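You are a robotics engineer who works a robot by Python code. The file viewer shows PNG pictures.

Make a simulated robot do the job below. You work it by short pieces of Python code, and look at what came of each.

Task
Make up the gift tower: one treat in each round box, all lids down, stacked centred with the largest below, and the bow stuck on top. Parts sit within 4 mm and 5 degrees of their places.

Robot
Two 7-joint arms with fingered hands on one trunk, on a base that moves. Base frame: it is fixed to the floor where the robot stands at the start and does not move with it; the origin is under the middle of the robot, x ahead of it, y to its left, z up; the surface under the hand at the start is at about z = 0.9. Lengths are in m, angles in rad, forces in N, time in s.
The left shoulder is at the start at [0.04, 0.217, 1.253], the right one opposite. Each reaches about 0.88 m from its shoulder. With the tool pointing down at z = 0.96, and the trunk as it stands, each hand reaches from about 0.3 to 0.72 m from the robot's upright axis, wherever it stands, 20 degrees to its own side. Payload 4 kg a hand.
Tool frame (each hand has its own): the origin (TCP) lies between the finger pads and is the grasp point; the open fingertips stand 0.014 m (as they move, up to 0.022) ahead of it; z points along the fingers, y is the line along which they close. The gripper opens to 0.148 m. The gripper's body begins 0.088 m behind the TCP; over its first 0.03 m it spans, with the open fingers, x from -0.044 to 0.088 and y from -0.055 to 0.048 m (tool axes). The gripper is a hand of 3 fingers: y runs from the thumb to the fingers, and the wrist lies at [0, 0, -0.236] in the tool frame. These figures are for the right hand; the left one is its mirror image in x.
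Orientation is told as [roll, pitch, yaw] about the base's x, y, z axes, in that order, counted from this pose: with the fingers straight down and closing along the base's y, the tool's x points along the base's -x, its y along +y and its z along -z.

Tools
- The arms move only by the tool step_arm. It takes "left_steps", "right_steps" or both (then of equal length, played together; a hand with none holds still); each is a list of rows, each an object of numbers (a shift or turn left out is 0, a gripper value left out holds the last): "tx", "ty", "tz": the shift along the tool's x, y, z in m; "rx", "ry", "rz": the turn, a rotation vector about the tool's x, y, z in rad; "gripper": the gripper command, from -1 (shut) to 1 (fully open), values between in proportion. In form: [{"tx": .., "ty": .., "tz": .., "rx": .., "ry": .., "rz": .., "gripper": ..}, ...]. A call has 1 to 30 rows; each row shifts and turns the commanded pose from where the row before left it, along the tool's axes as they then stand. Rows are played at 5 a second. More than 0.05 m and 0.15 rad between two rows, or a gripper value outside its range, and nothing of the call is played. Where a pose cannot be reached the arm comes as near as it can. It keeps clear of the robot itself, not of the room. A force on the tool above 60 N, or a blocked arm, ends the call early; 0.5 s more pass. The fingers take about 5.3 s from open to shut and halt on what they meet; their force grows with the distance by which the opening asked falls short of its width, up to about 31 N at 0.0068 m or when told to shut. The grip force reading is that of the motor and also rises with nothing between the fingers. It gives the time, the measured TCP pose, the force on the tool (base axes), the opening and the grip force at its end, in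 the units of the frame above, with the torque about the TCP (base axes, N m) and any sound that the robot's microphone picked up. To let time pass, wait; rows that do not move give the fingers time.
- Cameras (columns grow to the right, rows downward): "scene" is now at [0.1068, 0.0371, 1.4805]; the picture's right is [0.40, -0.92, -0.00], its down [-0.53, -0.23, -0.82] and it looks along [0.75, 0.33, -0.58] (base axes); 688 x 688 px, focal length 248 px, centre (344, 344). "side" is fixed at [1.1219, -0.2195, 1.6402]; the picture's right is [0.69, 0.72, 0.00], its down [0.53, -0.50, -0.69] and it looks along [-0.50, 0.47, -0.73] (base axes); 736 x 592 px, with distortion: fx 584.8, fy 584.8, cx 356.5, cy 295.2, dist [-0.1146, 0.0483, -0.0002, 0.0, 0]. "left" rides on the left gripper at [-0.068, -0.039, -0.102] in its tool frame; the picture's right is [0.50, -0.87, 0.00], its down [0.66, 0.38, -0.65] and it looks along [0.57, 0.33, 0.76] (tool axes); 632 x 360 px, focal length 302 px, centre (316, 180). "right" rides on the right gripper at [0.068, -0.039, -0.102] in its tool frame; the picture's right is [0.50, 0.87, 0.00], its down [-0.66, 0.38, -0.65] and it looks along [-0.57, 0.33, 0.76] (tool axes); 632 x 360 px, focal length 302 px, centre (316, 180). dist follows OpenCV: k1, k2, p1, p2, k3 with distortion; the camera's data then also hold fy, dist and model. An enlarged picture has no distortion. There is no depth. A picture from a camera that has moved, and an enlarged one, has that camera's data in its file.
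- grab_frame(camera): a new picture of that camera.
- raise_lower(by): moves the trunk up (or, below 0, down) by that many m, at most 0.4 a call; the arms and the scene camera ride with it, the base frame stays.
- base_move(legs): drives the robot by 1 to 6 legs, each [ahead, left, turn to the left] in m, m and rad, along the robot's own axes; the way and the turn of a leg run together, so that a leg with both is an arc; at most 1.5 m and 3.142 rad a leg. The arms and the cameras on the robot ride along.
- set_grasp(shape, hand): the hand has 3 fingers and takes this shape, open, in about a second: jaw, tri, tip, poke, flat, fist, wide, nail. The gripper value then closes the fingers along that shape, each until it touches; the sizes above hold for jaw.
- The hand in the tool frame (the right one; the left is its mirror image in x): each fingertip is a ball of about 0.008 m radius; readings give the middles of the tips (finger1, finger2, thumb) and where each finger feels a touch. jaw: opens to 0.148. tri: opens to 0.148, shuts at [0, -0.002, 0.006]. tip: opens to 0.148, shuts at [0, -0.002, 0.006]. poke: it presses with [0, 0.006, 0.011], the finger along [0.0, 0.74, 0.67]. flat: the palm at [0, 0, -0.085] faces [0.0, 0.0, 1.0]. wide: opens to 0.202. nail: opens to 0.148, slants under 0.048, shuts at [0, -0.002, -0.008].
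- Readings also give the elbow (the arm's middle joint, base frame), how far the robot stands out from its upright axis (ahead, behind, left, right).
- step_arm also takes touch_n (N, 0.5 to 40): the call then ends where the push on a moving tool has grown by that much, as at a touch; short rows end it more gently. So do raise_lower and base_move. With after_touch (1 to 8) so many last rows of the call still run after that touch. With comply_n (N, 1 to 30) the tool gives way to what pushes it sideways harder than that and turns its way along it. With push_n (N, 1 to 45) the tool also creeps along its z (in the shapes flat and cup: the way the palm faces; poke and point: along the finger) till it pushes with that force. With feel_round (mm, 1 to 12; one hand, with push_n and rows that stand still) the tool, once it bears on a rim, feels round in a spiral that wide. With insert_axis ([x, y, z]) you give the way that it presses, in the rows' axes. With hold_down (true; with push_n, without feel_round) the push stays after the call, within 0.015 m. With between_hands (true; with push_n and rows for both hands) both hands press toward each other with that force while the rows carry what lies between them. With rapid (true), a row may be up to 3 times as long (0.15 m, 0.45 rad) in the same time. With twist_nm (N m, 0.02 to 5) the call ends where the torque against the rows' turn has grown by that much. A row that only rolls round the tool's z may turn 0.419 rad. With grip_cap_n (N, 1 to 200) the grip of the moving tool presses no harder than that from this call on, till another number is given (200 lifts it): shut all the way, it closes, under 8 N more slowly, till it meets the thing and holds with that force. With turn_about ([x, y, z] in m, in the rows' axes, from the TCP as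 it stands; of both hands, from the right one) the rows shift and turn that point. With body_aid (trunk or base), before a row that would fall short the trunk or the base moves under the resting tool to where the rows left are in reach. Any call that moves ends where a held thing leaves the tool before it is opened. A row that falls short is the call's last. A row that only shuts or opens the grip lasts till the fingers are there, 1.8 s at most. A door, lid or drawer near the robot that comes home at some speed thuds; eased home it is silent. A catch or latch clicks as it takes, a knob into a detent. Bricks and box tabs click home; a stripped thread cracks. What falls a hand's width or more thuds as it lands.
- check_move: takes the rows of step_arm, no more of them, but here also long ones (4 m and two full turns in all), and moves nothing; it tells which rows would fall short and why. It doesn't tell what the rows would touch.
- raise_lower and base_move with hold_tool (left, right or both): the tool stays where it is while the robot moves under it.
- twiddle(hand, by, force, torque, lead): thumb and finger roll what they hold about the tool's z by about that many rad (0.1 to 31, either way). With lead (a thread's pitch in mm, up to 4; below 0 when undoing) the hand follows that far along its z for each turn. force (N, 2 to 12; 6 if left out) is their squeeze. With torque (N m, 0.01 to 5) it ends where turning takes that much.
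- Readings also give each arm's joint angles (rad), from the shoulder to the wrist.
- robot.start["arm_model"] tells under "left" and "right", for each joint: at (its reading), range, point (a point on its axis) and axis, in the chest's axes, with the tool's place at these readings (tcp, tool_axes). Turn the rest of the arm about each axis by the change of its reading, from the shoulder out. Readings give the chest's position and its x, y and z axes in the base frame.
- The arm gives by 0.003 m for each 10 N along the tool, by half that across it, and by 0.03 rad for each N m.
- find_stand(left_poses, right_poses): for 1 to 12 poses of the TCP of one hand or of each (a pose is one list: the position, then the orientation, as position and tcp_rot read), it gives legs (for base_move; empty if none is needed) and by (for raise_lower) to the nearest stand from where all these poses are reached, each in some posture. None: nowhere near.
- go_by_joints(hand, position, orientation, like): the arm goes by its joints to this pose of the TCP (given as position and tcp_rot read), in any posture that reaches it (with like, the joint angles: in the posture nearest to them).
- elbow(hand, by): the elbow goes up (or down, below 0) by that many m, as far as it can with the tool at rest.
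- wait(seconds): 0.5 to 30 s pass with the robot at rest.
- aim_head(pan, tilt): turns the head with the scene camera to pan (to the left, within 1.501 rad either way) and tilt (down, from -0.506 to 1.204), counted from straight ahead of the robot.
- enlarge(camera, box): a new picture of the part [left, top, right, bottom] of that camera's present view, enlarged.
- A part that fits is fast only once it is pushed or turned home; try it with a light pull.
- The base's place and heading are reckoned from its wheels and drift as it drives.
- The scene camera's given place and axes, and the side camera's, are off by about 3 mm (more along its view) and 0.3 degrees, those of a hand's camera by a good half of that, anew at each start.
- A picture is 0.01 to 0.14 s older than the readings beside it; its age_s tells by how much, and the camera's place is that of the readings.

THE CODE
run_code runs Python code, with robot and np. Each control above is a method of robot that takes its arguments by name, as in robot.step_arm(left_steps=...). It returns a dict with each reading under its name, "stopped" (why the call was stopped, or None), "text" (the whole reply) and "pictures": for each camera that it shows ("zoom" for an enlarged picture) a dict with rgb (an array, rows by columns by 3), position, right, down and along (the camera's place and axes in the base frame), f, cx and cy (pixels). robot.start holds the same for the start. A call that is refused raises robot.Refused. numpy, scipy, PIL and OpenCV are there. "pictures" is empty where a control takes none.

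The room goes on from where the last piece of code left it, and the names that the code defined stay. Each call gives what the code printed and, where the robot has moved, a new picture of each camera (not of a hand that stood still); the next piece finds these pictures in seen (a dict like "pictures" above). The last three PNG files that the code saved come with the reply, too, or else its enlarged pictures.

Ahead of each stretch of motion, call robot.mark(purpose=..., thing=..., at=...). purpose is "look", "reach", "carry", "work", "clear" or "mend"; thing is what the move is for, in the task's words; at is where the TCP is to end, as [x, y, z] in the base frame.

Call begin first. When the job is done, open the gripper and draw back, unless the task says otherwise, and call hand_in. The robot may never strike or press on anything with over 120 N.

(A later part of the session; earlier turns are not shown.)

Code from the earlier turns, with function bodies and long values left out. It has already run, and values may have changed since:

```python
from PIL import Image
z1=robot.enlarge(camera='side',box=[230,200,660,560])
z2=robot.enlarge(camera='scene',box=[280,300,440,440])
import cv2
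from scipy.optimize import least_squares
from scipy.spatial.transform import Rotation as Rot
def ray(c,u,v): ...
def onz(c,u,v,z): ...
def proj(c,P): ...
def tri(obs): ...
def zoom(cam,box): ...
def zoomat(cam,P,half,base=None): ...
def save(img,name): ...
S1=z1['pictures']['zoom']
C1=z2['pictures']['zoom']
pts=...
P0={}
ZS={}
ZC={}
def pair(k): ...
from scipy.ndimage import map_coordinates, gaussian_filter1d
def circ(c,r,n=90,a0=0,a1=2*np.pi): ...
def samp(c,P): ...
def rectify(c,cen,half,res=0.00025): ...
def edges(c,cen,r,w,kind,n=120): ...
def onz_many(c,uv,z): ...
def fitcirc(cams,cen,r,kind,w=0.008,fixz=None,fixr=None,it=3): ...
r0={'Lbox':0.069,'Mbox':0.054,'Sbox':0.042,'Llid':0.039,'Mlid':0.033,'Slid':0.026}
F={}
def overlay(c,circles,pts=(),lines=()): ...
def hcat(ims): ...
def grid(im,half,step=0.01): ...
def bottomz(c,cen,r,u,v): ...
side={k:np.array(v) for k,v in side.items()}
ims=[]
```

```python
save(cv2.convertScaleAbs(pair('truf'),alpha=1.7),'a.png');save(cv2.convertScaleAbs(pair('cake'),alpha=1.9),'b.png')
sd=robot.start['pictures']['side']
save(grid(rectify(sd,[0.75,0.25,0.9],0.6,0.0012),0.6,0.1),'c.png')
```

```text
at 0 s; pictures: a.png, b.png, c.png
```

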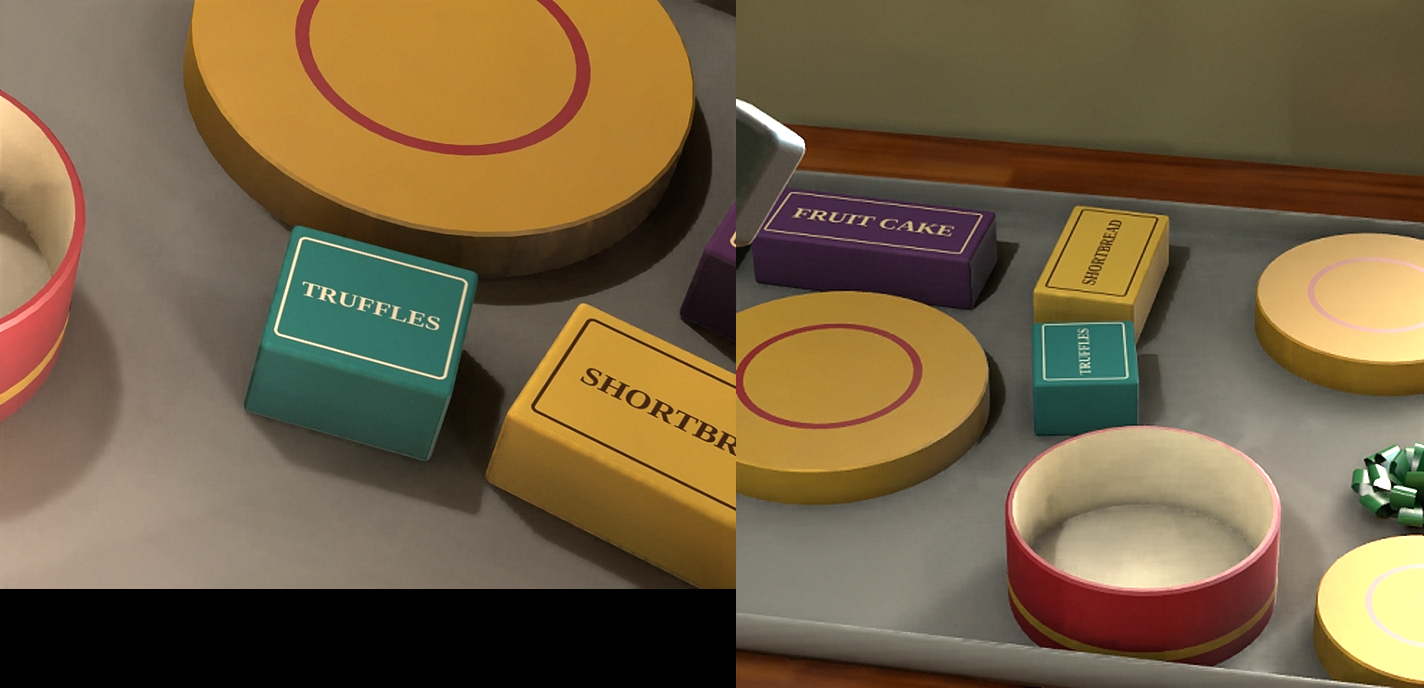

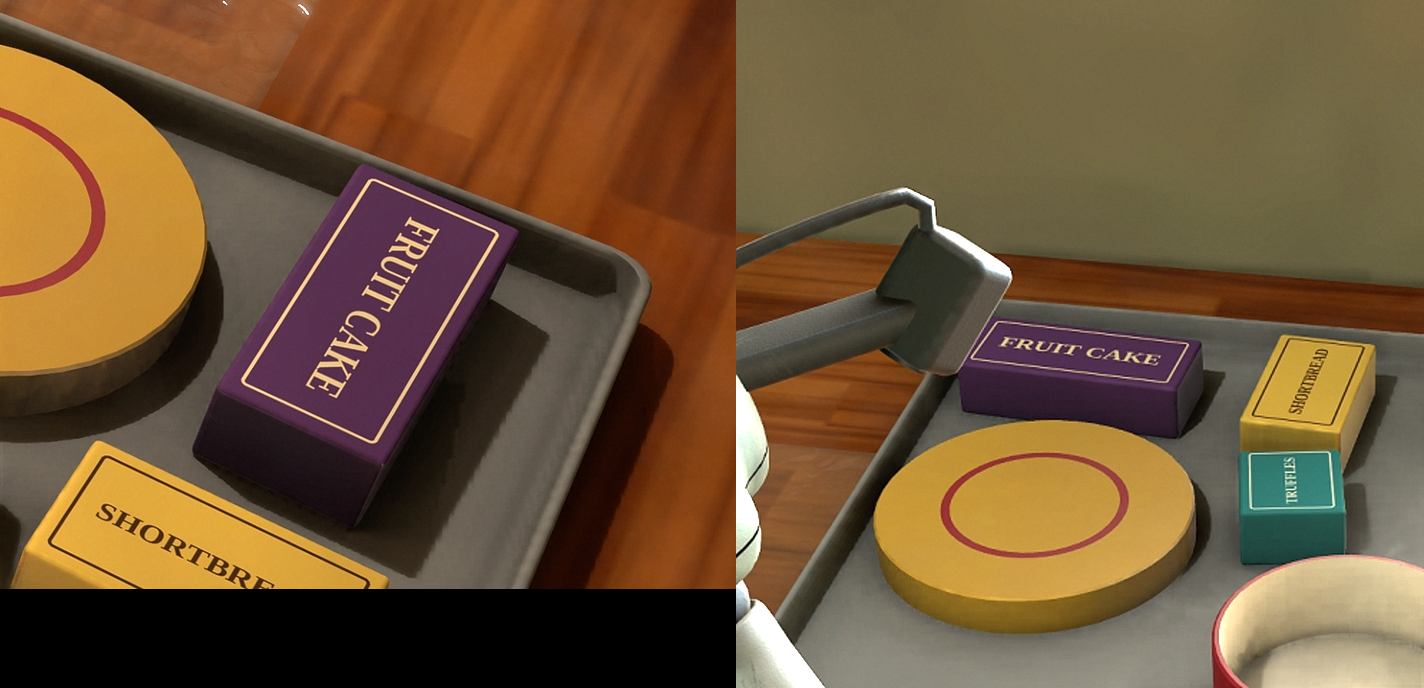

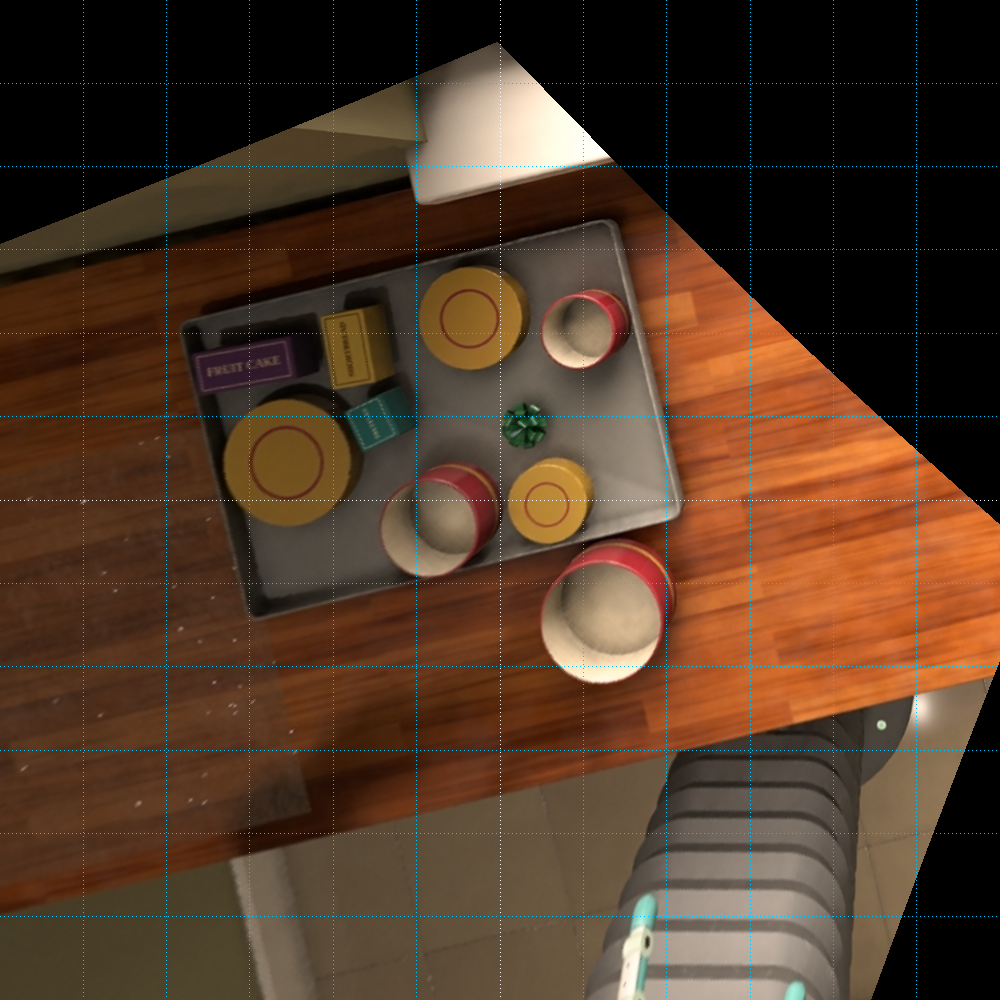

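```python
cor={'truf':([(299,237),(469,279),(446,381),(274,337)],[(1043,380),(1044,324),(1125,322),(1129,380)]),
'cake':([(370,178),(499,232),(377,445),(241,383)],[(1007,323),None,None,None]),
'short':([(262,190),(530,318),(476,414),(205,279)],None)}
for k,(a,b) in cor.items():
    Q=np.array([onz(ZS[k],u,v,P0[k][2]) for u,v in a]);cen=Q.mean(0)
    e1=(Q[1]-Q[0]+Q[2]-Q[3])/2;e2=(Q[3]-Q[0]+Q[2]-Q[1])/2
    print(k,cen.round(4),np.linalg.norm(e1).round(4),np.degrees(np.arctan2(e1[1],e1[0])).round(1),np.linalg.norm(e2).round(4),np.degrees(np.arctan2(e2[1],e2[0])).round(1))
    side[k]=cen
for (a,b) in zip(*cor['truf']): print(tri([(ZS['truf'],*a),(ZC['truf'],b[0]-736,b[1])]))
print(tri([(ZS['cake'],377,445),(ZC['cake'],1189-736,343)]),tri([(ZS['cake'],241,383),(ZC['cake'],1166-736,383)]))
print(tri([(ZS['short'],476,414),(ZC['short'],1141-736,310)]),tri([(ZS['short'],205,279),(ZC['short'],1111-736,393)]))
for k in ('cake','short','Mlid','Sbox','Llid','Lbox'):
    for h in ('left','right'):
        try:
            r=robot.find_stand(**{h+'_poses':[[float(P0[k][0]),float(P0[k][1]),0.93,0,0,0.23]]});print(k,h,r['text'])
        except Exception as e: print(k,h,e)
a=zoom('side',[10,110,200,280]);b=zoom('scene',[420,320,570,460]);save(hcat([a['rgb'],b['rgb']]),'a.png')
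a=zoom('side',[0,60,330,460]);b=zoom('left',[300,0,632,240]);save(cv2.convertScaleAbs(hcat([a['rgb'],b['rgb']]),alpha=1.6),'b.png')
b=zoom('scene',[90,400,688,688]);save(cv2.convertScaleAbs(b['rgb'],alpha=2),'c.png')
```

```text
truf [0.8551 0.375  0.9349] 0.0467 27.0 0.0387 -63.6
cake [0.9201 0.522  0.9337] 0.0398 10.7 0.1033 -79.5
short [0.9389 0.4058 0.9317] 0.0771 10.1 0.0396 -79.4
(array([0.82399162, 0.38620494, 0.93170057]), [np.float64(0.0013912701839339087), np.float64(0.0013912701839338152)])
(array([0.86640856, 0.40624523, 0.93220764]), [np.float64(0.0006225589557312143), np.float64(0.0006225589557312696)])
(array([0.8833648 , 0.37174751, 0.93199167]), [np.float64(0.0008921284204827506), np.float64(0.0008921284204828908)])
(array([0.84132077, 0.35154146, 0.93081636]), [np.float64(0.0008673153508029527), np.float64(0.000867315350802838)])
(array([0.94841058, 0.4792208 , 0.93097818]), [np.float64(0.0012081280901233107), np.float64(0.001208128090123194)]) (array([0.90877292, 0.47215109, 0.93072958]), [np.float64(0.0012437258757906314), np.float64(0.0012437258757908034)])
(array([0.98052796, 0.39482456, 0.93226391]), [np.float64(0.0017401587837667563), np.float64(0.0017401587837667179)]) (array([0.9045794 , 0.37991558, 0.9315736 ]), [np.float64(9.809349347104927e-06), np.float64(9.809349347180979e-06)])
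cake left legs: None
by: None
cake right legs: None
by: None
short left legs: None
by: None
short right legs: None
by: None
Mlid left legs: None
by: None
Mlid right legs: None
by: None
Sbox left legs: [[0.15, 0.0, 0.0], [0.0, 0.0, -1.047]]
by: -0.1
Sbox right legs: [[0.15, 0.0, 0.0], [0.0, 0.0, 1.571]]
by: -0.1
Llid left legs: [[0.075, 0.375, 0.0], [0.0, 0.0, -1.047]]
by: -0.1
Llid right legs: [[0.075, 0.375, 0.0], [0.0, 0.0, 1.571]]
by: -0.1
Lbox left legs: [[0.15, 0.0, 0.0]]
by: 0.0
Lbox right legs: [[0.15, 0.0, 0.0], [0.0, 0.0, 0.262]]
by: 0.0
at 0 s; pictures: scene, side, a.png, b.png, c.png
```

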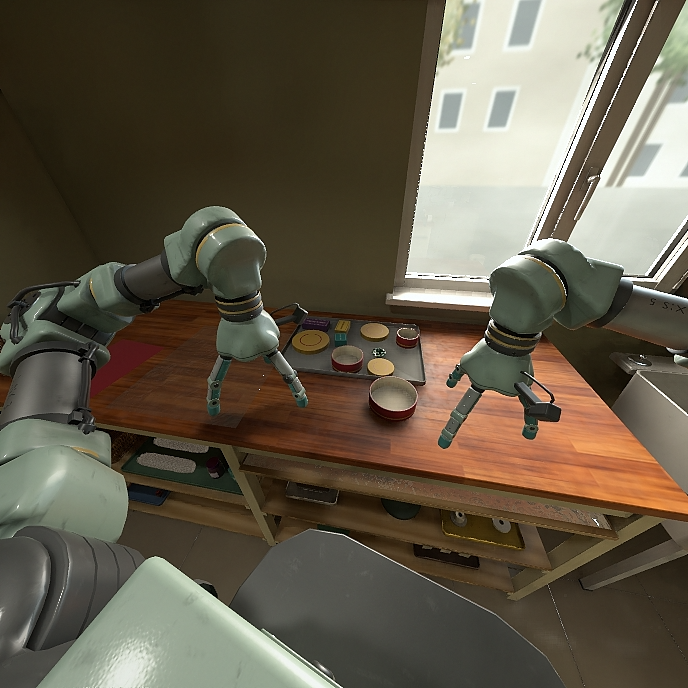

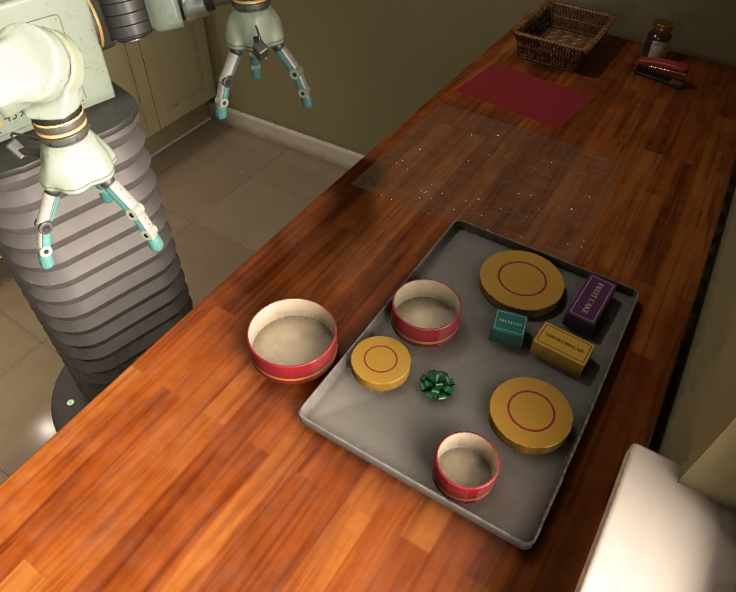

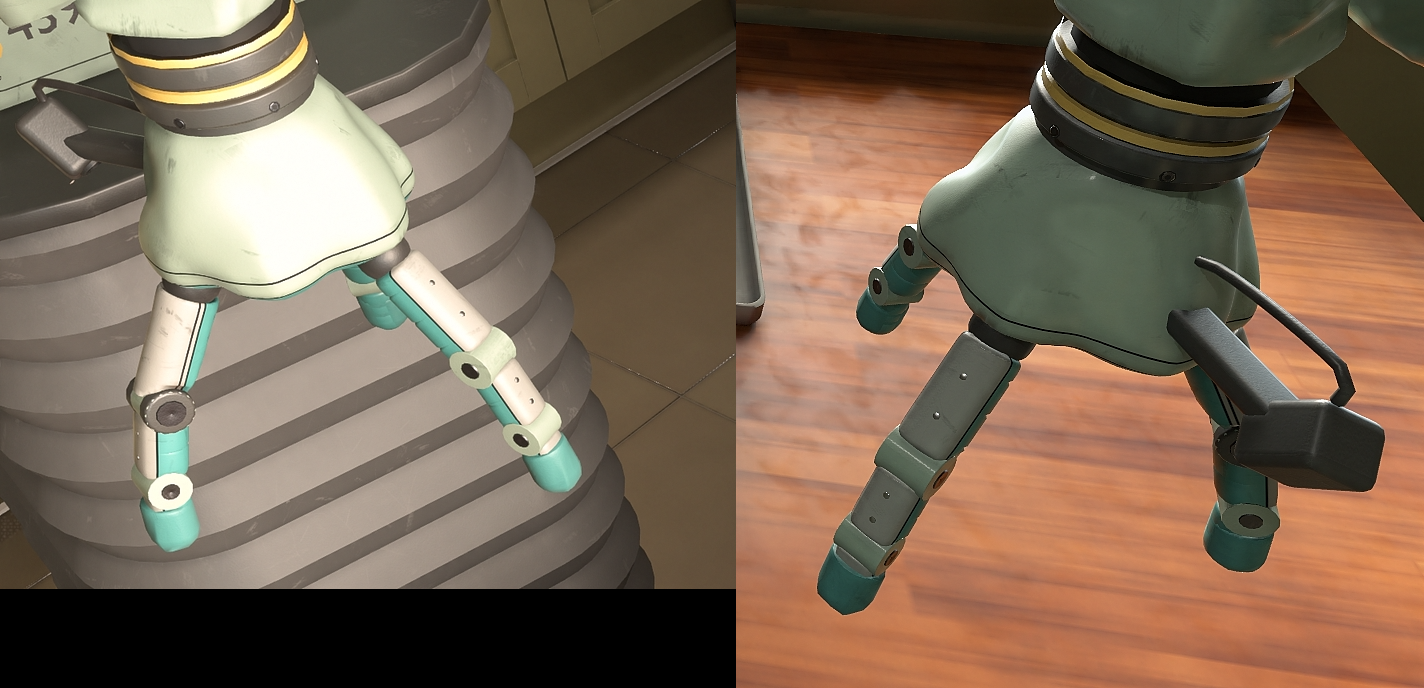

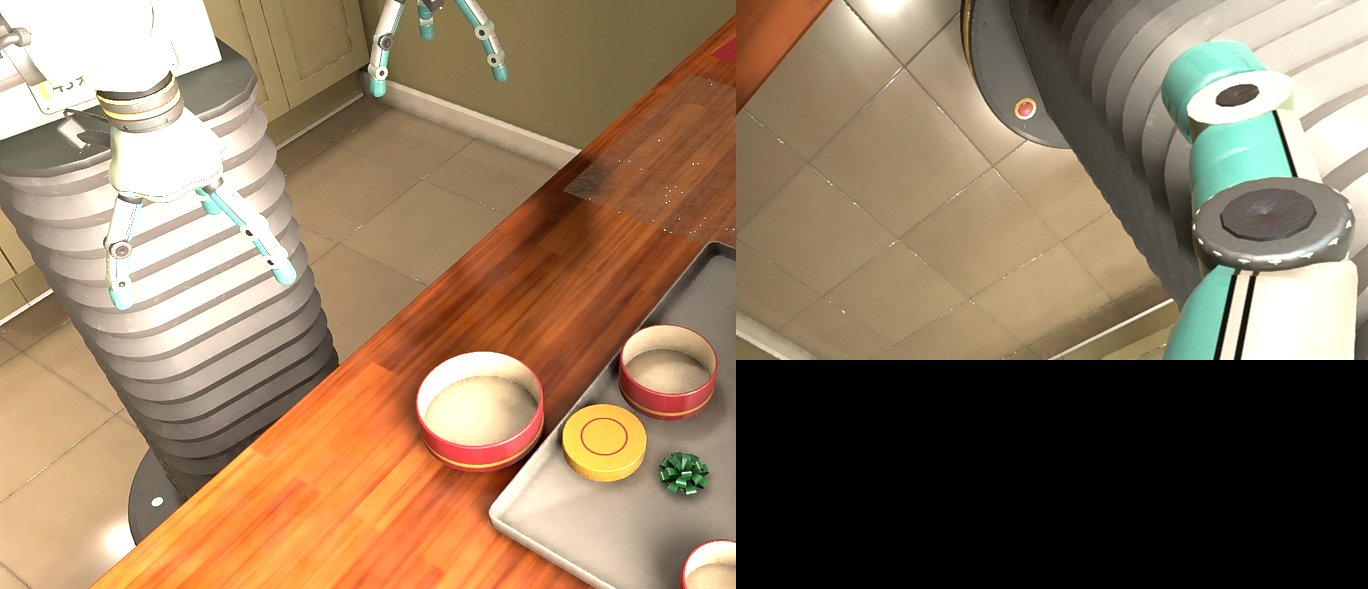

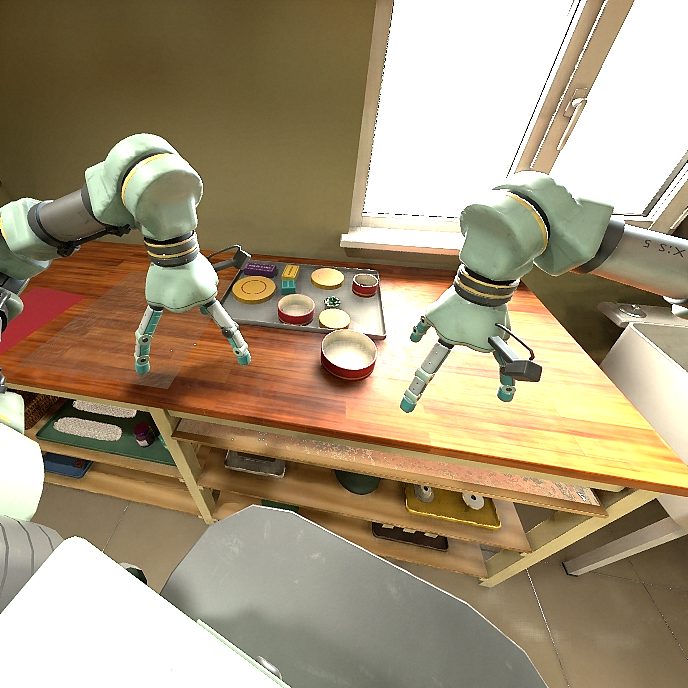

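```python
a=zoom('scene',[200,420,380,600]);b=zoom('scene',[440,450,640,650])
ZA,ZB=a,b
save(cv2.convertScaleAbs(hcat([a['rgb'],b['rgb']]),alpha=2.5),'a.png')
ZD=zoom('side',[0,0,400,400]);ZE=zoom('side',[0,200,400,592])
save(cv2.convertScaleAbs(hcat([ZD['rgb'],ZE['rgb']]),alpha=1.4),'b.png')
sc=robot.start['pictures']['scene']
for u,v in ((272,545),(512,599)): print(onz(sc,u,v,0))
```

```text
[0.34565821 0.52142781 0.        ]
[ 0.60083862 -0.51795254  0.        ]
at 0 s; pictures: a.png, b.png
```

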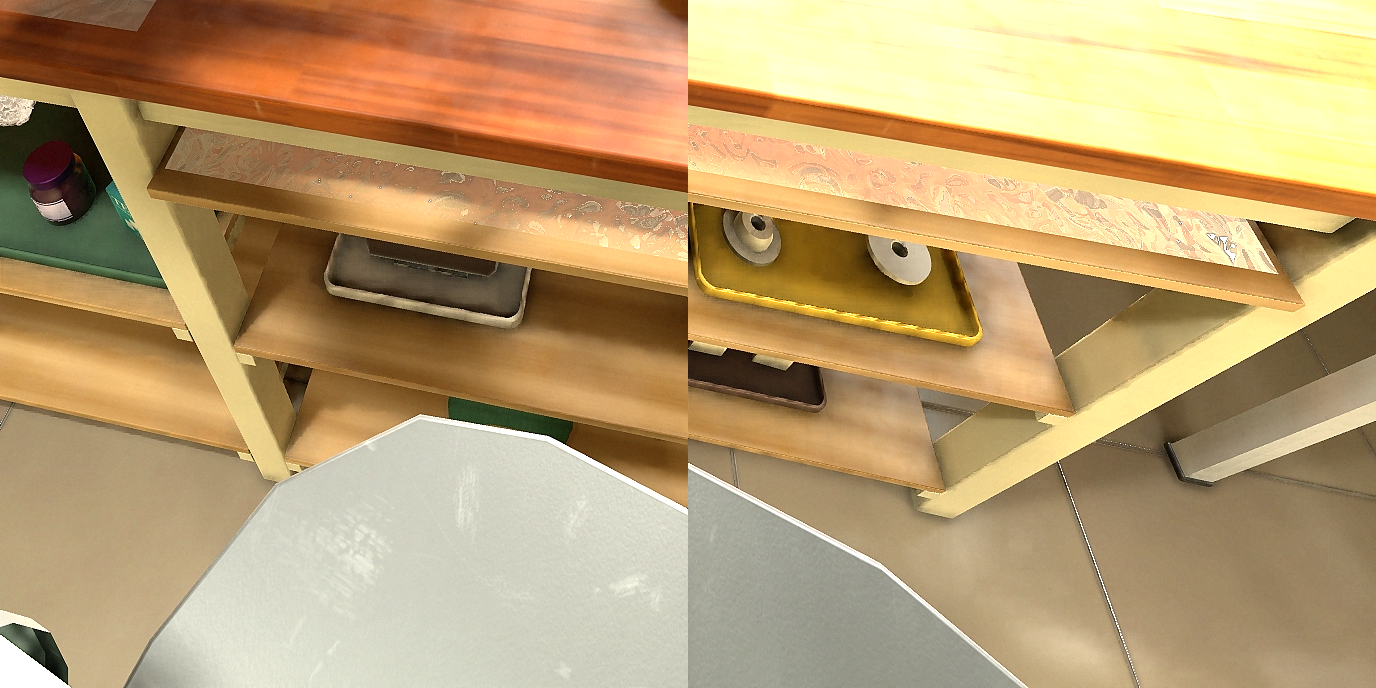

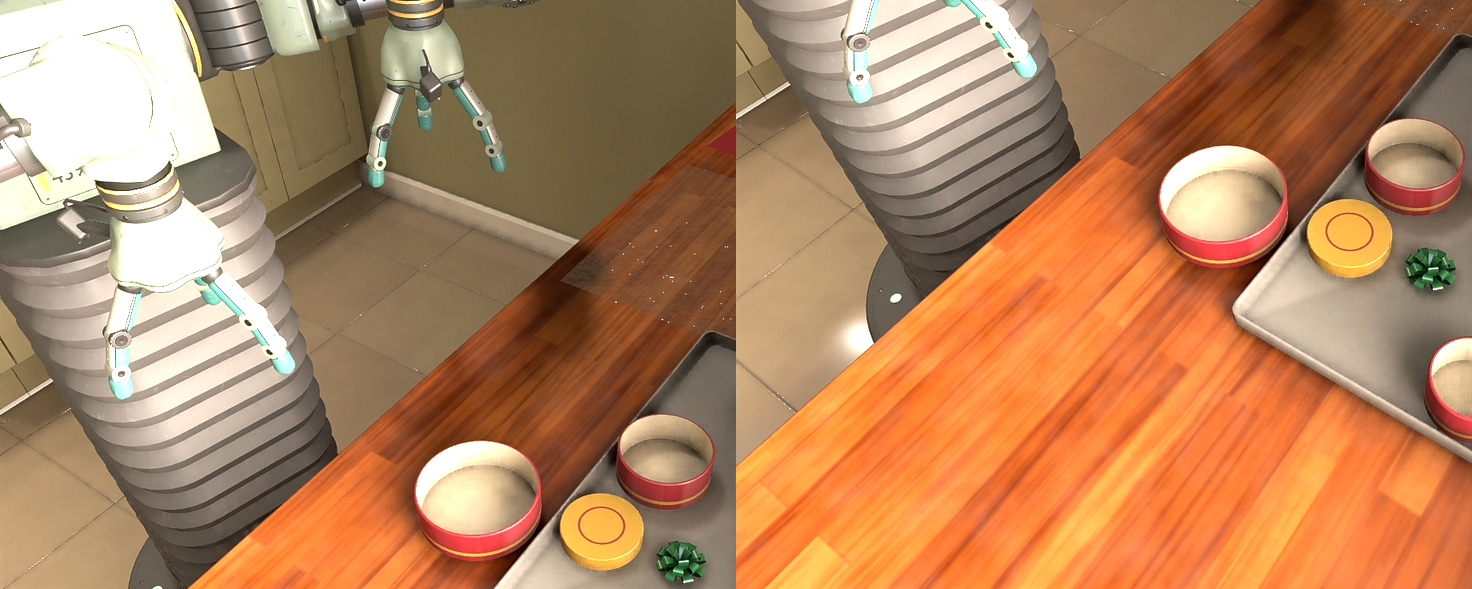

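```python
# bench edge
E=[onz(ZE,u-736,v,0.899) for u,v in ((740,458),(1000,228),(1256,2))]+[onz(ZD,732,116,0.899)]
E=np.array(E);d=E[-1]-E[0];d/=np.linalg.norm(d);tt=d[:2];nn=np.array([tt[1],-tt[0]])
print('normal',nn,np.degrees(np.arctan2(nn[1],nn[0])),E[:,:2]@nn)
NT=lambda P:np.array([np.dot(P[:2],nn),np.dot(P[:2],tt)])
print('legs',NT(onz(ZA,264,478,0)),NT(onz(ZB,916-688,511,0)),NT(onz(ZB,952-688,518,0)))
print('sill',NT(tri([(S1,668,395),(C1,458,18)])[0]),tri([(S1,668,395),(C1,457,35)]))
for k,v in side.items():print(k,NT(v).round(3))
tray=[onz(S1,u,v,0.918) for u,v in ((378,33),(679,146),(499,566),(124,340))];print([NT(p).round(3) for p in tray])
print(tri([(S1,499,560),(C1,595,153)]),tri([(S1,131,340),(C1,627,391)]))
# column top plate corners
print('col',tri([(ZD,244,187),(ZA,418,415)]),tri([(ZD,50,265),(ZB,883-688,566)]))
AM=robot.start['arm_model']
def fk(q,h='left'):
    m=AM[h];R=np.eye(3);p=np.zeros(3);pts=[]
    for i in range(7):
        a=np.array(m['axis'][i]);a/=np.linalg.norm(a);o=np.array(m['point'][i])
        pts.append(R@o+p)
        Ri=Rot.from_rotvec(a*(q[i]-m['at'][i])).as_matrix()
        p=p+R@(o-Ri@o);R=R@Ri
    return R@np.array(m['tcp'])+p,R@np.array(m['tool_axes']).T,np.array(pts)
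R0=np.diag([-1.,1,-1])
def RofE(e): return Rot.from_euler('xyz',e).as_matrix()@R0
def EofR(R): return Rot.from_matrix(R@R0.T).as_euler('xyz')
m=AM['left'];P=np.array(m['point']);print(np.linalg.norm(P[3]-P[1]),np.linalg.norm(P[5]-P[3]))
for q4 in (0.035,0.2,0.35,0.5):
    q=np.array(m['at']);q[3]=q4;_,_,pp=fk(q);print(q4,np.linalg.norm(pp[5]-pp[1]))
st=robot.start
def rowto(p,R,p2,R2):
    t=R.T@(np.array(p2)-p);r=Rot.from_matrix(R.T@R2).as_rotvec()
    return dict(tx=float(t[0]),ty=float(t[1]),tz=float(t[2]),rx=float(r[0]),ry=float(r[1]),rz=float(r[2]))
p=np.array(st['left_position']);R=RofE(st['left_tcp_rot'])
for D in (0.62,0.63,0.638,0.644):
    a=np.radians(68);p2=np.array([0.04+D*np.cos(a),0.217+D*np.sin(a),1.253-0.236-0.02])
    print(D,robot.check_move(left_steps=[rowto(p,R,p2,RofE([0,0,np.radians(150)]))])['text'])
```

```text
normal [0.97594139 0.21803301] 12.593528591344622 [0.44708174 0.4421217  0.43489622 0.44708174]
legs [0.44807475 0.44727002] [ 0.47025494 -0.61330235] [ 0.47215116 -0.65439061]
sill [1.14062933 0.01700096] (array([1.10879355, 0.26890885, 1.00790061]), [np.float64(0.004440842426487659), np.float64(0.004440842426487694)])
Lbox [ 0.64  -0.032]
Mbox [0.788 0.133]
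Sbox [ 0.967 -0.079]
Llid [0.89  0.299]
Mlid [1.008 0.053]
Slid [0.777 0.012]
truf [0.916 0.18 ]
cake [1.012 0.309]
short [1.005 0.191]
[array([0.718, 0.385]), array([1.079, 0.394]), array([ 1.085, -0.134]), array([ 0.726, -0.136])]
(array([1.08602169, 0.11094229, 0.91938903]), [np.float64(0.002161274406927711), np.float64(0.0021612744069277445)]) (array([0.74456776, 0.02930421, 0.92191929]), [np.float64(0.0005211207763938978), np.float64(0.000521120776393843)])
col (array([0.19530495, 0.12037637, 1.12354625]), [np.float64(0.001869135878366802), np.float64(0.0018691358783668177)]) (array([ 0.20555003, -0.09920267,  1.12101686]), [np.float64(0.0161765868970113), np.float64(0.01617658689701141)])
0.3664745284463847 0.27945912044519144
0.035 0.6440308089758642
0.2 0.6459256419342619
0.35 0.6439044604805112
0.5 0.6383296391065361
0.62 every row is in reach
left fingertips at the last pose, as now bent (base frame): [[0.189, 0.791, 0.994], [0.312, 0.72, 0.994], [0.312, 0.862, 0.994]]
0.63 every row is in reach
left fingertips at the last pose, as now bent (base frame): [[0.193, 0.8, 0.994], [0.316, 0.729, 0.994], [0.316, 0.871, 0.994]]
0.638 every row is in reach
left fingertips at the last pose, as now bent (base frame): [[0.196, 0.808, 0.994], [0.319, 0.737, 0.994], [0.319, 0.879, 0.994]]
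0.644 every row is in reach
left fingertips at the last pose, as now bent (base frame): [[0.198, 0.813, 0.994], [0.321, 0.742, 0.994], [0.321, 0.884, 0.994]]
at 0 s; pictures: scene, side
```

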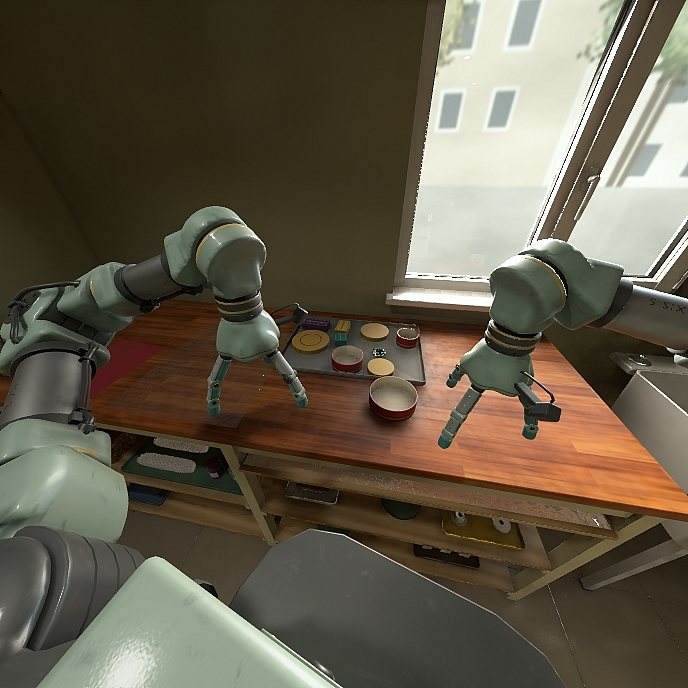

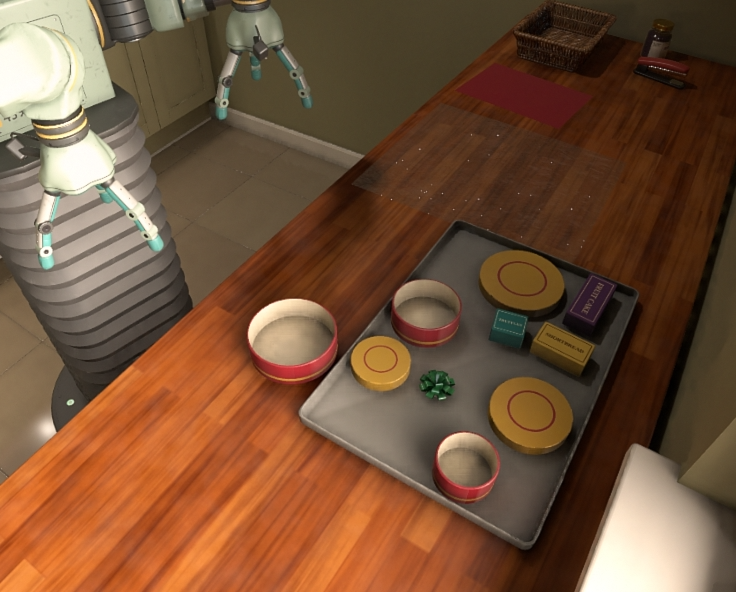

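```python
def ont(c,u,v,t):
    d=ray(c,u,v);s=(t-c['position'][:2]@tt)/(d[:2]@tt);P=c['position']+s*d;return np.array([P[:2]@nn,P[2]]).round(3)
def onn(c,u,v,n):
    d=ray(c,u,v);s=(n-c['position'][:2]@nn)/(d[:2]@nn);P=c['position']+s*d;return np.array([P[:2]@tt,P[2]]).round(3)
ang=np.radians(13.2);nn=np.array([np.cos(ang),np.sin(ang)]);tt=np.array([-nn[1],nn[0]])
print('feet',NT(onz(ZA,264,478,0)),NT(onz(ZB,916-688,511,0)),NT(onz(ZB,952-688,518,0)))
print('left leg inner front edge',onn(ZA,118,98,0.46),onn(ZA,240,380,0.46),onn(ZA,284,470,0.46))
for t in (0.39,0.40,0.41):
    print(t,[ont(ZA,u,v,t) for u,v in ((148,187),(233,346),(284,458))])
for t in (-0.61,-0.62):
    print(t,[ont(ZB,u-688,v,t) for u,v in ((1304,305),(1074,412),(944,489))])
print('top edge scene',NT(onz(ZA,3,58,0.899)),NT(onz(ZA,685,168,0.899)),NT(onz(ZB,3,82,0.899)),NT(onz(ZB,685,198,0.899)))
def rectNT(c,n0,t0,z,hn,ht,res):
    gn=n0-(np.arange(int(2*hn/res))-hn/res+.5)*res;gt=t0-(np.arange(int(2*ht/res))-ht/res+.5)*res
    N,T=np.meshgrid(gn,gt,indexing='ij');P=np.outer(N.ravel(),nn)+np.outer(T.ravel(),tt)
    im=np.nan_to_num(samp(c,np.c_[P,np.full(len(P),z)])).reshape(len(gn),len(gt),3).astype(np.uint8)
    im[len(gn)//2,::6]=(0,255,255);return im
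save(cv2.convertScaleAbs(np.concatenate([rectNT(sd,0.44,0.1,0.899,0.08,0.5,0.0008),rectNT(sc,0.44,0.1,0.899,0.08,0.5,0.0008)],0),alpha=1.6),'a.png')
```

```text
feet [0.45278388 0.44250221] [ 0.46373696 -0.61824551] [ 0.46519817 -0.65935154]
left leg inner front edge [0.409 0.827] [0.418 0.297] [0.415 0.021]
0.39 [array([0.435, 0.751]), array([0.445, 0.435]), array([0.445, 0.129])]
0.4 [array([0.443, 0.732]), array([0.454, 0.407]), array([0.454, 0.093])]
0.41 [array([0.452, 0.713]), array([0.463, 0.38 ]), array([0.463, 0.058])]
-0.61 [array([0.45 , 0.741]), array([0.463, 0.417]), array([0.463, 0.108])]
-0.62 [array([0.455, 0.729]), array([0.469, 0.4  ]), array([0.469, 0.086])]
top edge scene [0.43507394 0.46062256] [ 0.44221616 -0.01326826] [ 0.44453161 -0.15620971] [ 0.44676144 -0.55611854]
at 0 s; pictures: a.png
```

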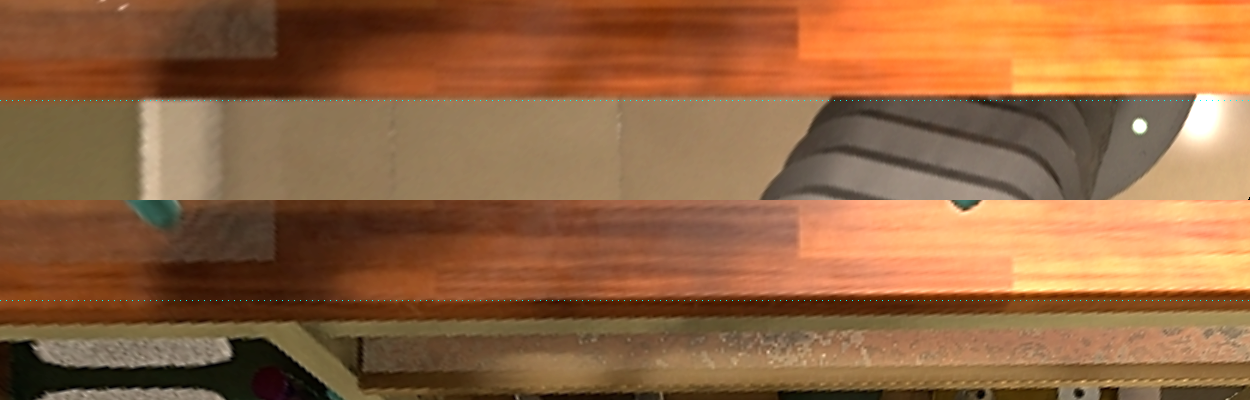

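```python
def axd(c,u,v):
    d=ray(c,u,v);h=d[:2]/np.linalg.norm(d[:2]);p=c['position'][:2];s=-p@h;q=p+s*h
    return np.round([np.linalg.norm(q),np.degrees(np.arctan2(q[1],q[0])),c['position'][2]+d[2]*s/np.linalg.norm(d[:2])],3)
for u,v in ((866,305),(868,325),(872,340),(875,270),(790,100),(850,205)): print(axd(ZE,u-736,v))
ZL=zoom('left',[300,0,632,240])
for u,v in ((962,20),(968,70),(990,115),(1020,140),(1050,147),(1068,148),(1120,230)): print(axd(ZL,u-736,v))
base=0.162*nn+0.098*tt;head=np.radians(13.2-70)
def Rz(a):return Rot.from_euler('z',a).as_matrix()
def Rtool(psi,tilt=0,tdir=13.2):
    a=np.radians(tdir);ax=np.array([np.sin(a),-np.cos(a),0])
    return Rot.from_rotvec(ax*np.radians(tilt)).as_matrix()@Rz(np.radians(psi))@R0
print(Rtool(0,10)[:,2])
cp=np.array([*base,1.1725])+Rz(head)@np.array([0.0057,0.002,0]);cR=Rz(head)
lo,hi=np.array(AM['left']['range']).T
def ik(p,R,q0,ez=0.08):
    pc=cR.T@(p-cp);Rc=cR.T@R
    def f(q):
        a,b,pp=fk(q);return np.r_[(a-pc)*10,Rot.from_matrix(b@Rc.T).as_rotvec(),0.003*(q-q0),0.03*(pp[3][2]-ez)]
    s=least_squares(f,q0);return s.x,np.linalg.norm(s.fun[:3])/10
q=np.array(AM['left']['at']);a,b,_=fk(q);p=cp+cR@a;psi=np.degrees(head)
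seq=[('cake',side['cake']-[.011,0.002,0.01],100.5),('Lbox',side['Lbox'],20),('short',side['short'],100),('Mbox',side['Mbox'],70),('truf',side['truf'],117),('Sbox',side['Sbox'],90),('Llid',side['Llid'],80),('Lbox',side['Lbox'],10),('Mlid',side['Mlid'],60),('top',side['Lbox']+[0,0,0.17],0)]
for nm,p2,ps2 in seq:
    for s in np.linspace(0,1,16)[1:]:
        q,e=ik(p+(p2-p)*s,Rtool(psi+(ps2-psi)*s),q)
    p,psi=p2,ps2;print(nm,q.round(2),round(e,4),(cp+cR@fk(q)[2][3]).round(2))
print(lo,hi)
```

```text
[  0.244 -88.752   0.379]
[  0.26  -87.938   0.335]
[  0.269 -87.469   0.296]
[  0.202 -90.907   0.435]
[  0.171 -92.462   0.821]
[  0.18  -92.035   0.592]
[ 0.243 92.434 -0.406]
[ 0.281 87.076  0.117]
[ 0.273 88.233  0.389]
[ 0.242 92.508  0.5  ]
[ 0.205 97.535  0.539]
[  0.182 100.488   0.557]
[  0.183 100.373   0.79 ]
[ 0.1690602   0.03965271 -0.98480775]
cake [ 0.86  1.6  -1.22  0.28 -1.79  1.81 -0.72] 0.0 [0.66 0.4  1.17]
Lbox [ 0.66  1.54 -0.63  2.36 -2.21  1.97 -0.07] 0.0 [0.66 0.39 1.17]
short [-0.24  1.71 -0.31  0.66 -1.53  1.63 -0.3 ] 0.0 [0.66 0.38 1.21]
Mbox [ 1.02  2.05 -1.28  1.98 -1.87  1.53  0.14] 0.0 [0.56 0.5  1.25]
truf [ 0.81  1.91 -1.22  1.37 -1.68  1.49  0.48] 0.0 [0.6  0.46 1.25]
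Sbox [-1.13  2.15  0.32  0.67 -1.16  1.54 -0.07] 0.0 [0.7  0.22 1.24]
Llid [ 1.    2.09 -1.57  1.38 -1.56  1.37 -0.36] 0.0 [0.54 0.51 1.26]
Lbox [ 0.65  1.54 -0.62  2.36 -2.21  1.97 -0.25] 0.0 [0.66 0.39 1.17]
Mlid [-1.11  1.97  0.17  0.56 -1.07  1.53 -0.87] 0.0 [0.7  0.28 1.21]
top [-0.09  1.83  0.54  2.19 -1.87  2.21 -0.62] 0.0 [0.65 0.38 1.28]
[-1.15192 -0.40143 -2.56563  0.03491 -2.86234 -2.86234 -3.00197] [2.96706 2.56563 2.56563 2.51327 2.86234 2.86234 3.00197]
at 0 s; pictures: 051_zoom.png
```

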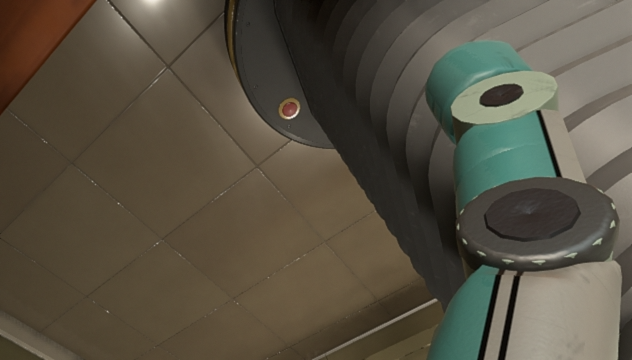

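```python
def test(off,nb,tsh,dz=0.08):
    head=np.radians(13.2-off);sh=Rz(head)@np.array([0.04,0.217,0]);base=nb*nn+(tsh-sh[:2]@tt)*tt
    p=np.array(st['left_position']);R=RofE(st['left_tcp_rot']);rows=[]
    for nm,p2,ps2 in seq:
        p3=Rz(-head)@(p2-[*base,0])+[0,0,dz];R3=Rz(-head)@Rtool(ps2,3 if nm=='cake' else 0)
        rows.append(rowto(p,R,p3,R3));p,R=p3,R3
    print(off,base.round(3),robot.check_move(left_steps=rows)['text'])
test(70,0.159,0.13);test(62,0.159,0.13);test(78,0.159,0.13)
```

```text
70 [0.133 0.127] every row is in reach
left fingertips at the last pose, as now bent (base frame): [[0.292, 0.488, 1.189], [0.214, 0.369, 1.189], [0.356, 0.361, 1.189]]
62 [0.14  0.098] every row is in reach
left fingertips at the last pose, as now bent (base frame): [[0.33, 0.456, 1.189], [0.237, 0.349, 1.189], [0.376, 0.322, 1.189]]
78 [0.126 0.157] every row is in reach
left fingertips at the last pose, as now bent (base frame): [[0.251, 0.517, 1.189], [0.19, 0.389, 1.188], [0.332, 0.401, 1.189]]
at 0 s; pictures: scene, side
```

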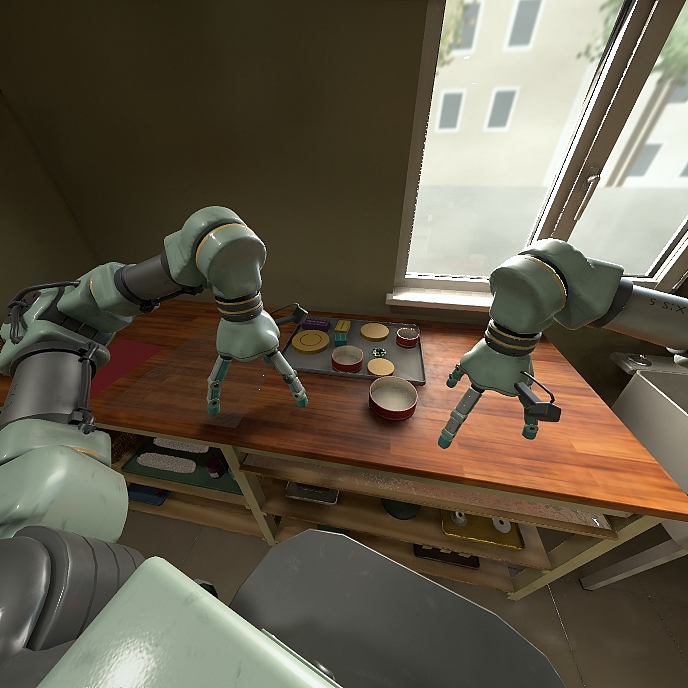

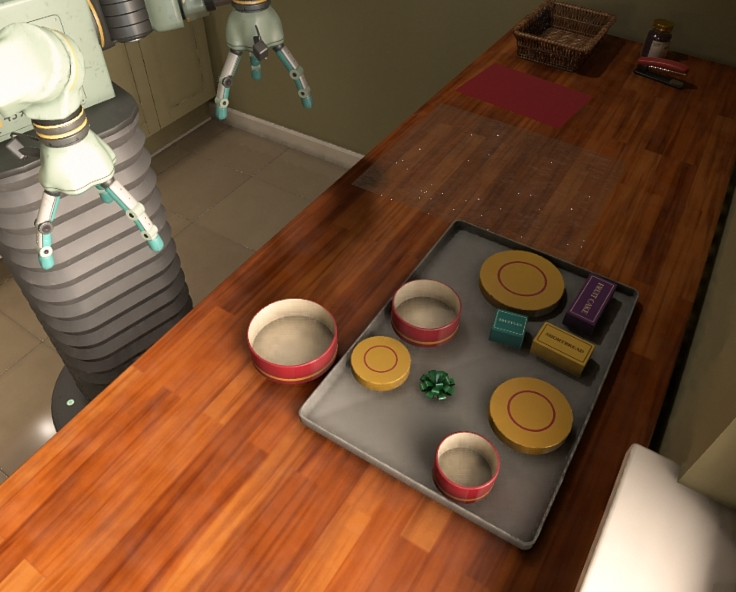

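```python
th=np.radians(13.2-70);tgt=np.array([0.133,0.127+0.002])
V=np.array([[np.sin(th),-(1-np.cos(th))],[1-np.cos(th),np.sin(th)]])/th
leg=np.linalg.solve(V,tgt);print(leg)
robot.mark(purpose='reach',thing='treat (fruit cake)',at=[0.91,0.52,0.925])
r=robot.base_move(legs=[[float(leg[0]),float(leg[1]),float(th)]]);print(r['text'])
if not r['stopped']:
    r=robot.raise_lower(by=-0.08);print(r['stopped'])
    r=robot.aim_head(pan=1.05,tilt=0.72);print(r['text'])
last=r
```

```text
[0.05798307 0.18418261]
t: 3.0
left_position: [0.5685, 0.0048, 1.1594]
left_tcp_rot: [-0.002, 0.0, -0.996]
left_wrist_force: [0.5, 0.7, 0.1]
left_torque: [-0.02, 0.0, 0.02]
left_gripper_width: 0.1479
left_gripper_force: 0.1
left_shape: jaw
left_fingertips: [[-0.0708, 0.0407, 0.0063], [0.0699, 0.0409, 0.0058], [-0.0015, -0.0823, 0.005]]
left_joint angles: [1.724, 1.112, -1.19, 2.26, -2.135, 2.47, -1.3]
left_elbow: [0.702, 0.2302, 1.2921]
right_position: [0.3285, -0.2792, 1.1323]
right_tcp_rot: [0.0, 0.001, -0.999]
right_wrist_force: [-0.6, 0.5, -0.5]
right_torque: [0.01, 0.0, 0.02]
right_gripper_width: 0.1477
right_gripper_force: 0.0
right_shape: jaw
right_fingertips: [[0.0705, 0.0408, 0.0069], [-0.071, 0.0409, 0.006], [0.0002, -0.0816, 0.006]]
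right_joint angles: [1.772, 0.389, -1.457, 1.813, -2.066, 2.11, 2.3]
right_elbow: [0.0626, -0.3712, 1.3274]
trunk travel left (down, up): [-0.423, 0.082]
robot x, y, heading: [0.1325, 0.1296, -0.994]
stands out: [0.531, 0.276, 0.604, 0.386]
chest position: [0.137, 0.1251, 1.2525]
chest axes: [[0.5429, -0.8398, -0.0038], [0.8398, 0.5429, -0.001], [0.003, -0.0027, 1.0]]
head pan, tilt: [0.414, 0.613]
None
t: 6.1
left_position: [0.5696, 0.0034, 1.0784]
left_tcp_rot: [-0.002, 0.0, -0.996]
left_wrist_force: [0.2, -0.1, 0.6]
left_torque: [0.04, 0.03, -0.02]
left_gripper_width: 0.1479
left_gripper_force: 0.0
left_shape: jaw
left_fingertips: [[-0.0708, 0.0407, 0.0063], [0.0699, 0.0409, 0.0058], [-0.0015, -0.0823, 0.005]]
left_joint angles: [1.723, 1.11, -1.19, 2.257, -2.136, 2.47, -1.302]
left_elbow: [0.6995, 0.2306, 1.2105]
right_position: [0.33, -0.279, 1.0525]
right_tcp_rot: [0.0, 0.003, -0.999]
right_wrist_force: [0.3, -0.1, -0.1]
right_torque: [0.03, -0.01, 0.01]
right_gripper_width: 0.1477
right_gripper_force: 0.1
right_shape: jaw
right_fingertips: [[0.0705, 0.0408, 0.0069], [-0.071, 0.0409, 0.006], [0.0002, -0.0816, 0.006]]
right_joint angles: [1.773, 0.389, -1.461, 1.812, -2.063, 2.107, 2.3]
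right_elbow: [0.0667, -0.3704, 1.2468]
trunk travel left (down, up): [-0.343, 0.162]
robot x, y, heading: [0.1324, 0.1296, -0.994]
stands out: [0.532, 0.276, 0.604, 0.386]
chest position: [0.1364, 0.1254, 1.1712]
chest axes: [[0.5434, -0.8395, -0.0042], [0.8395, 0.5434, -0.0012], [0.0033, -0.0028, 1.0]]
head pan, tilt: [1.051, 0.721]
at 6 s; pictures: scene, right, left, side
```

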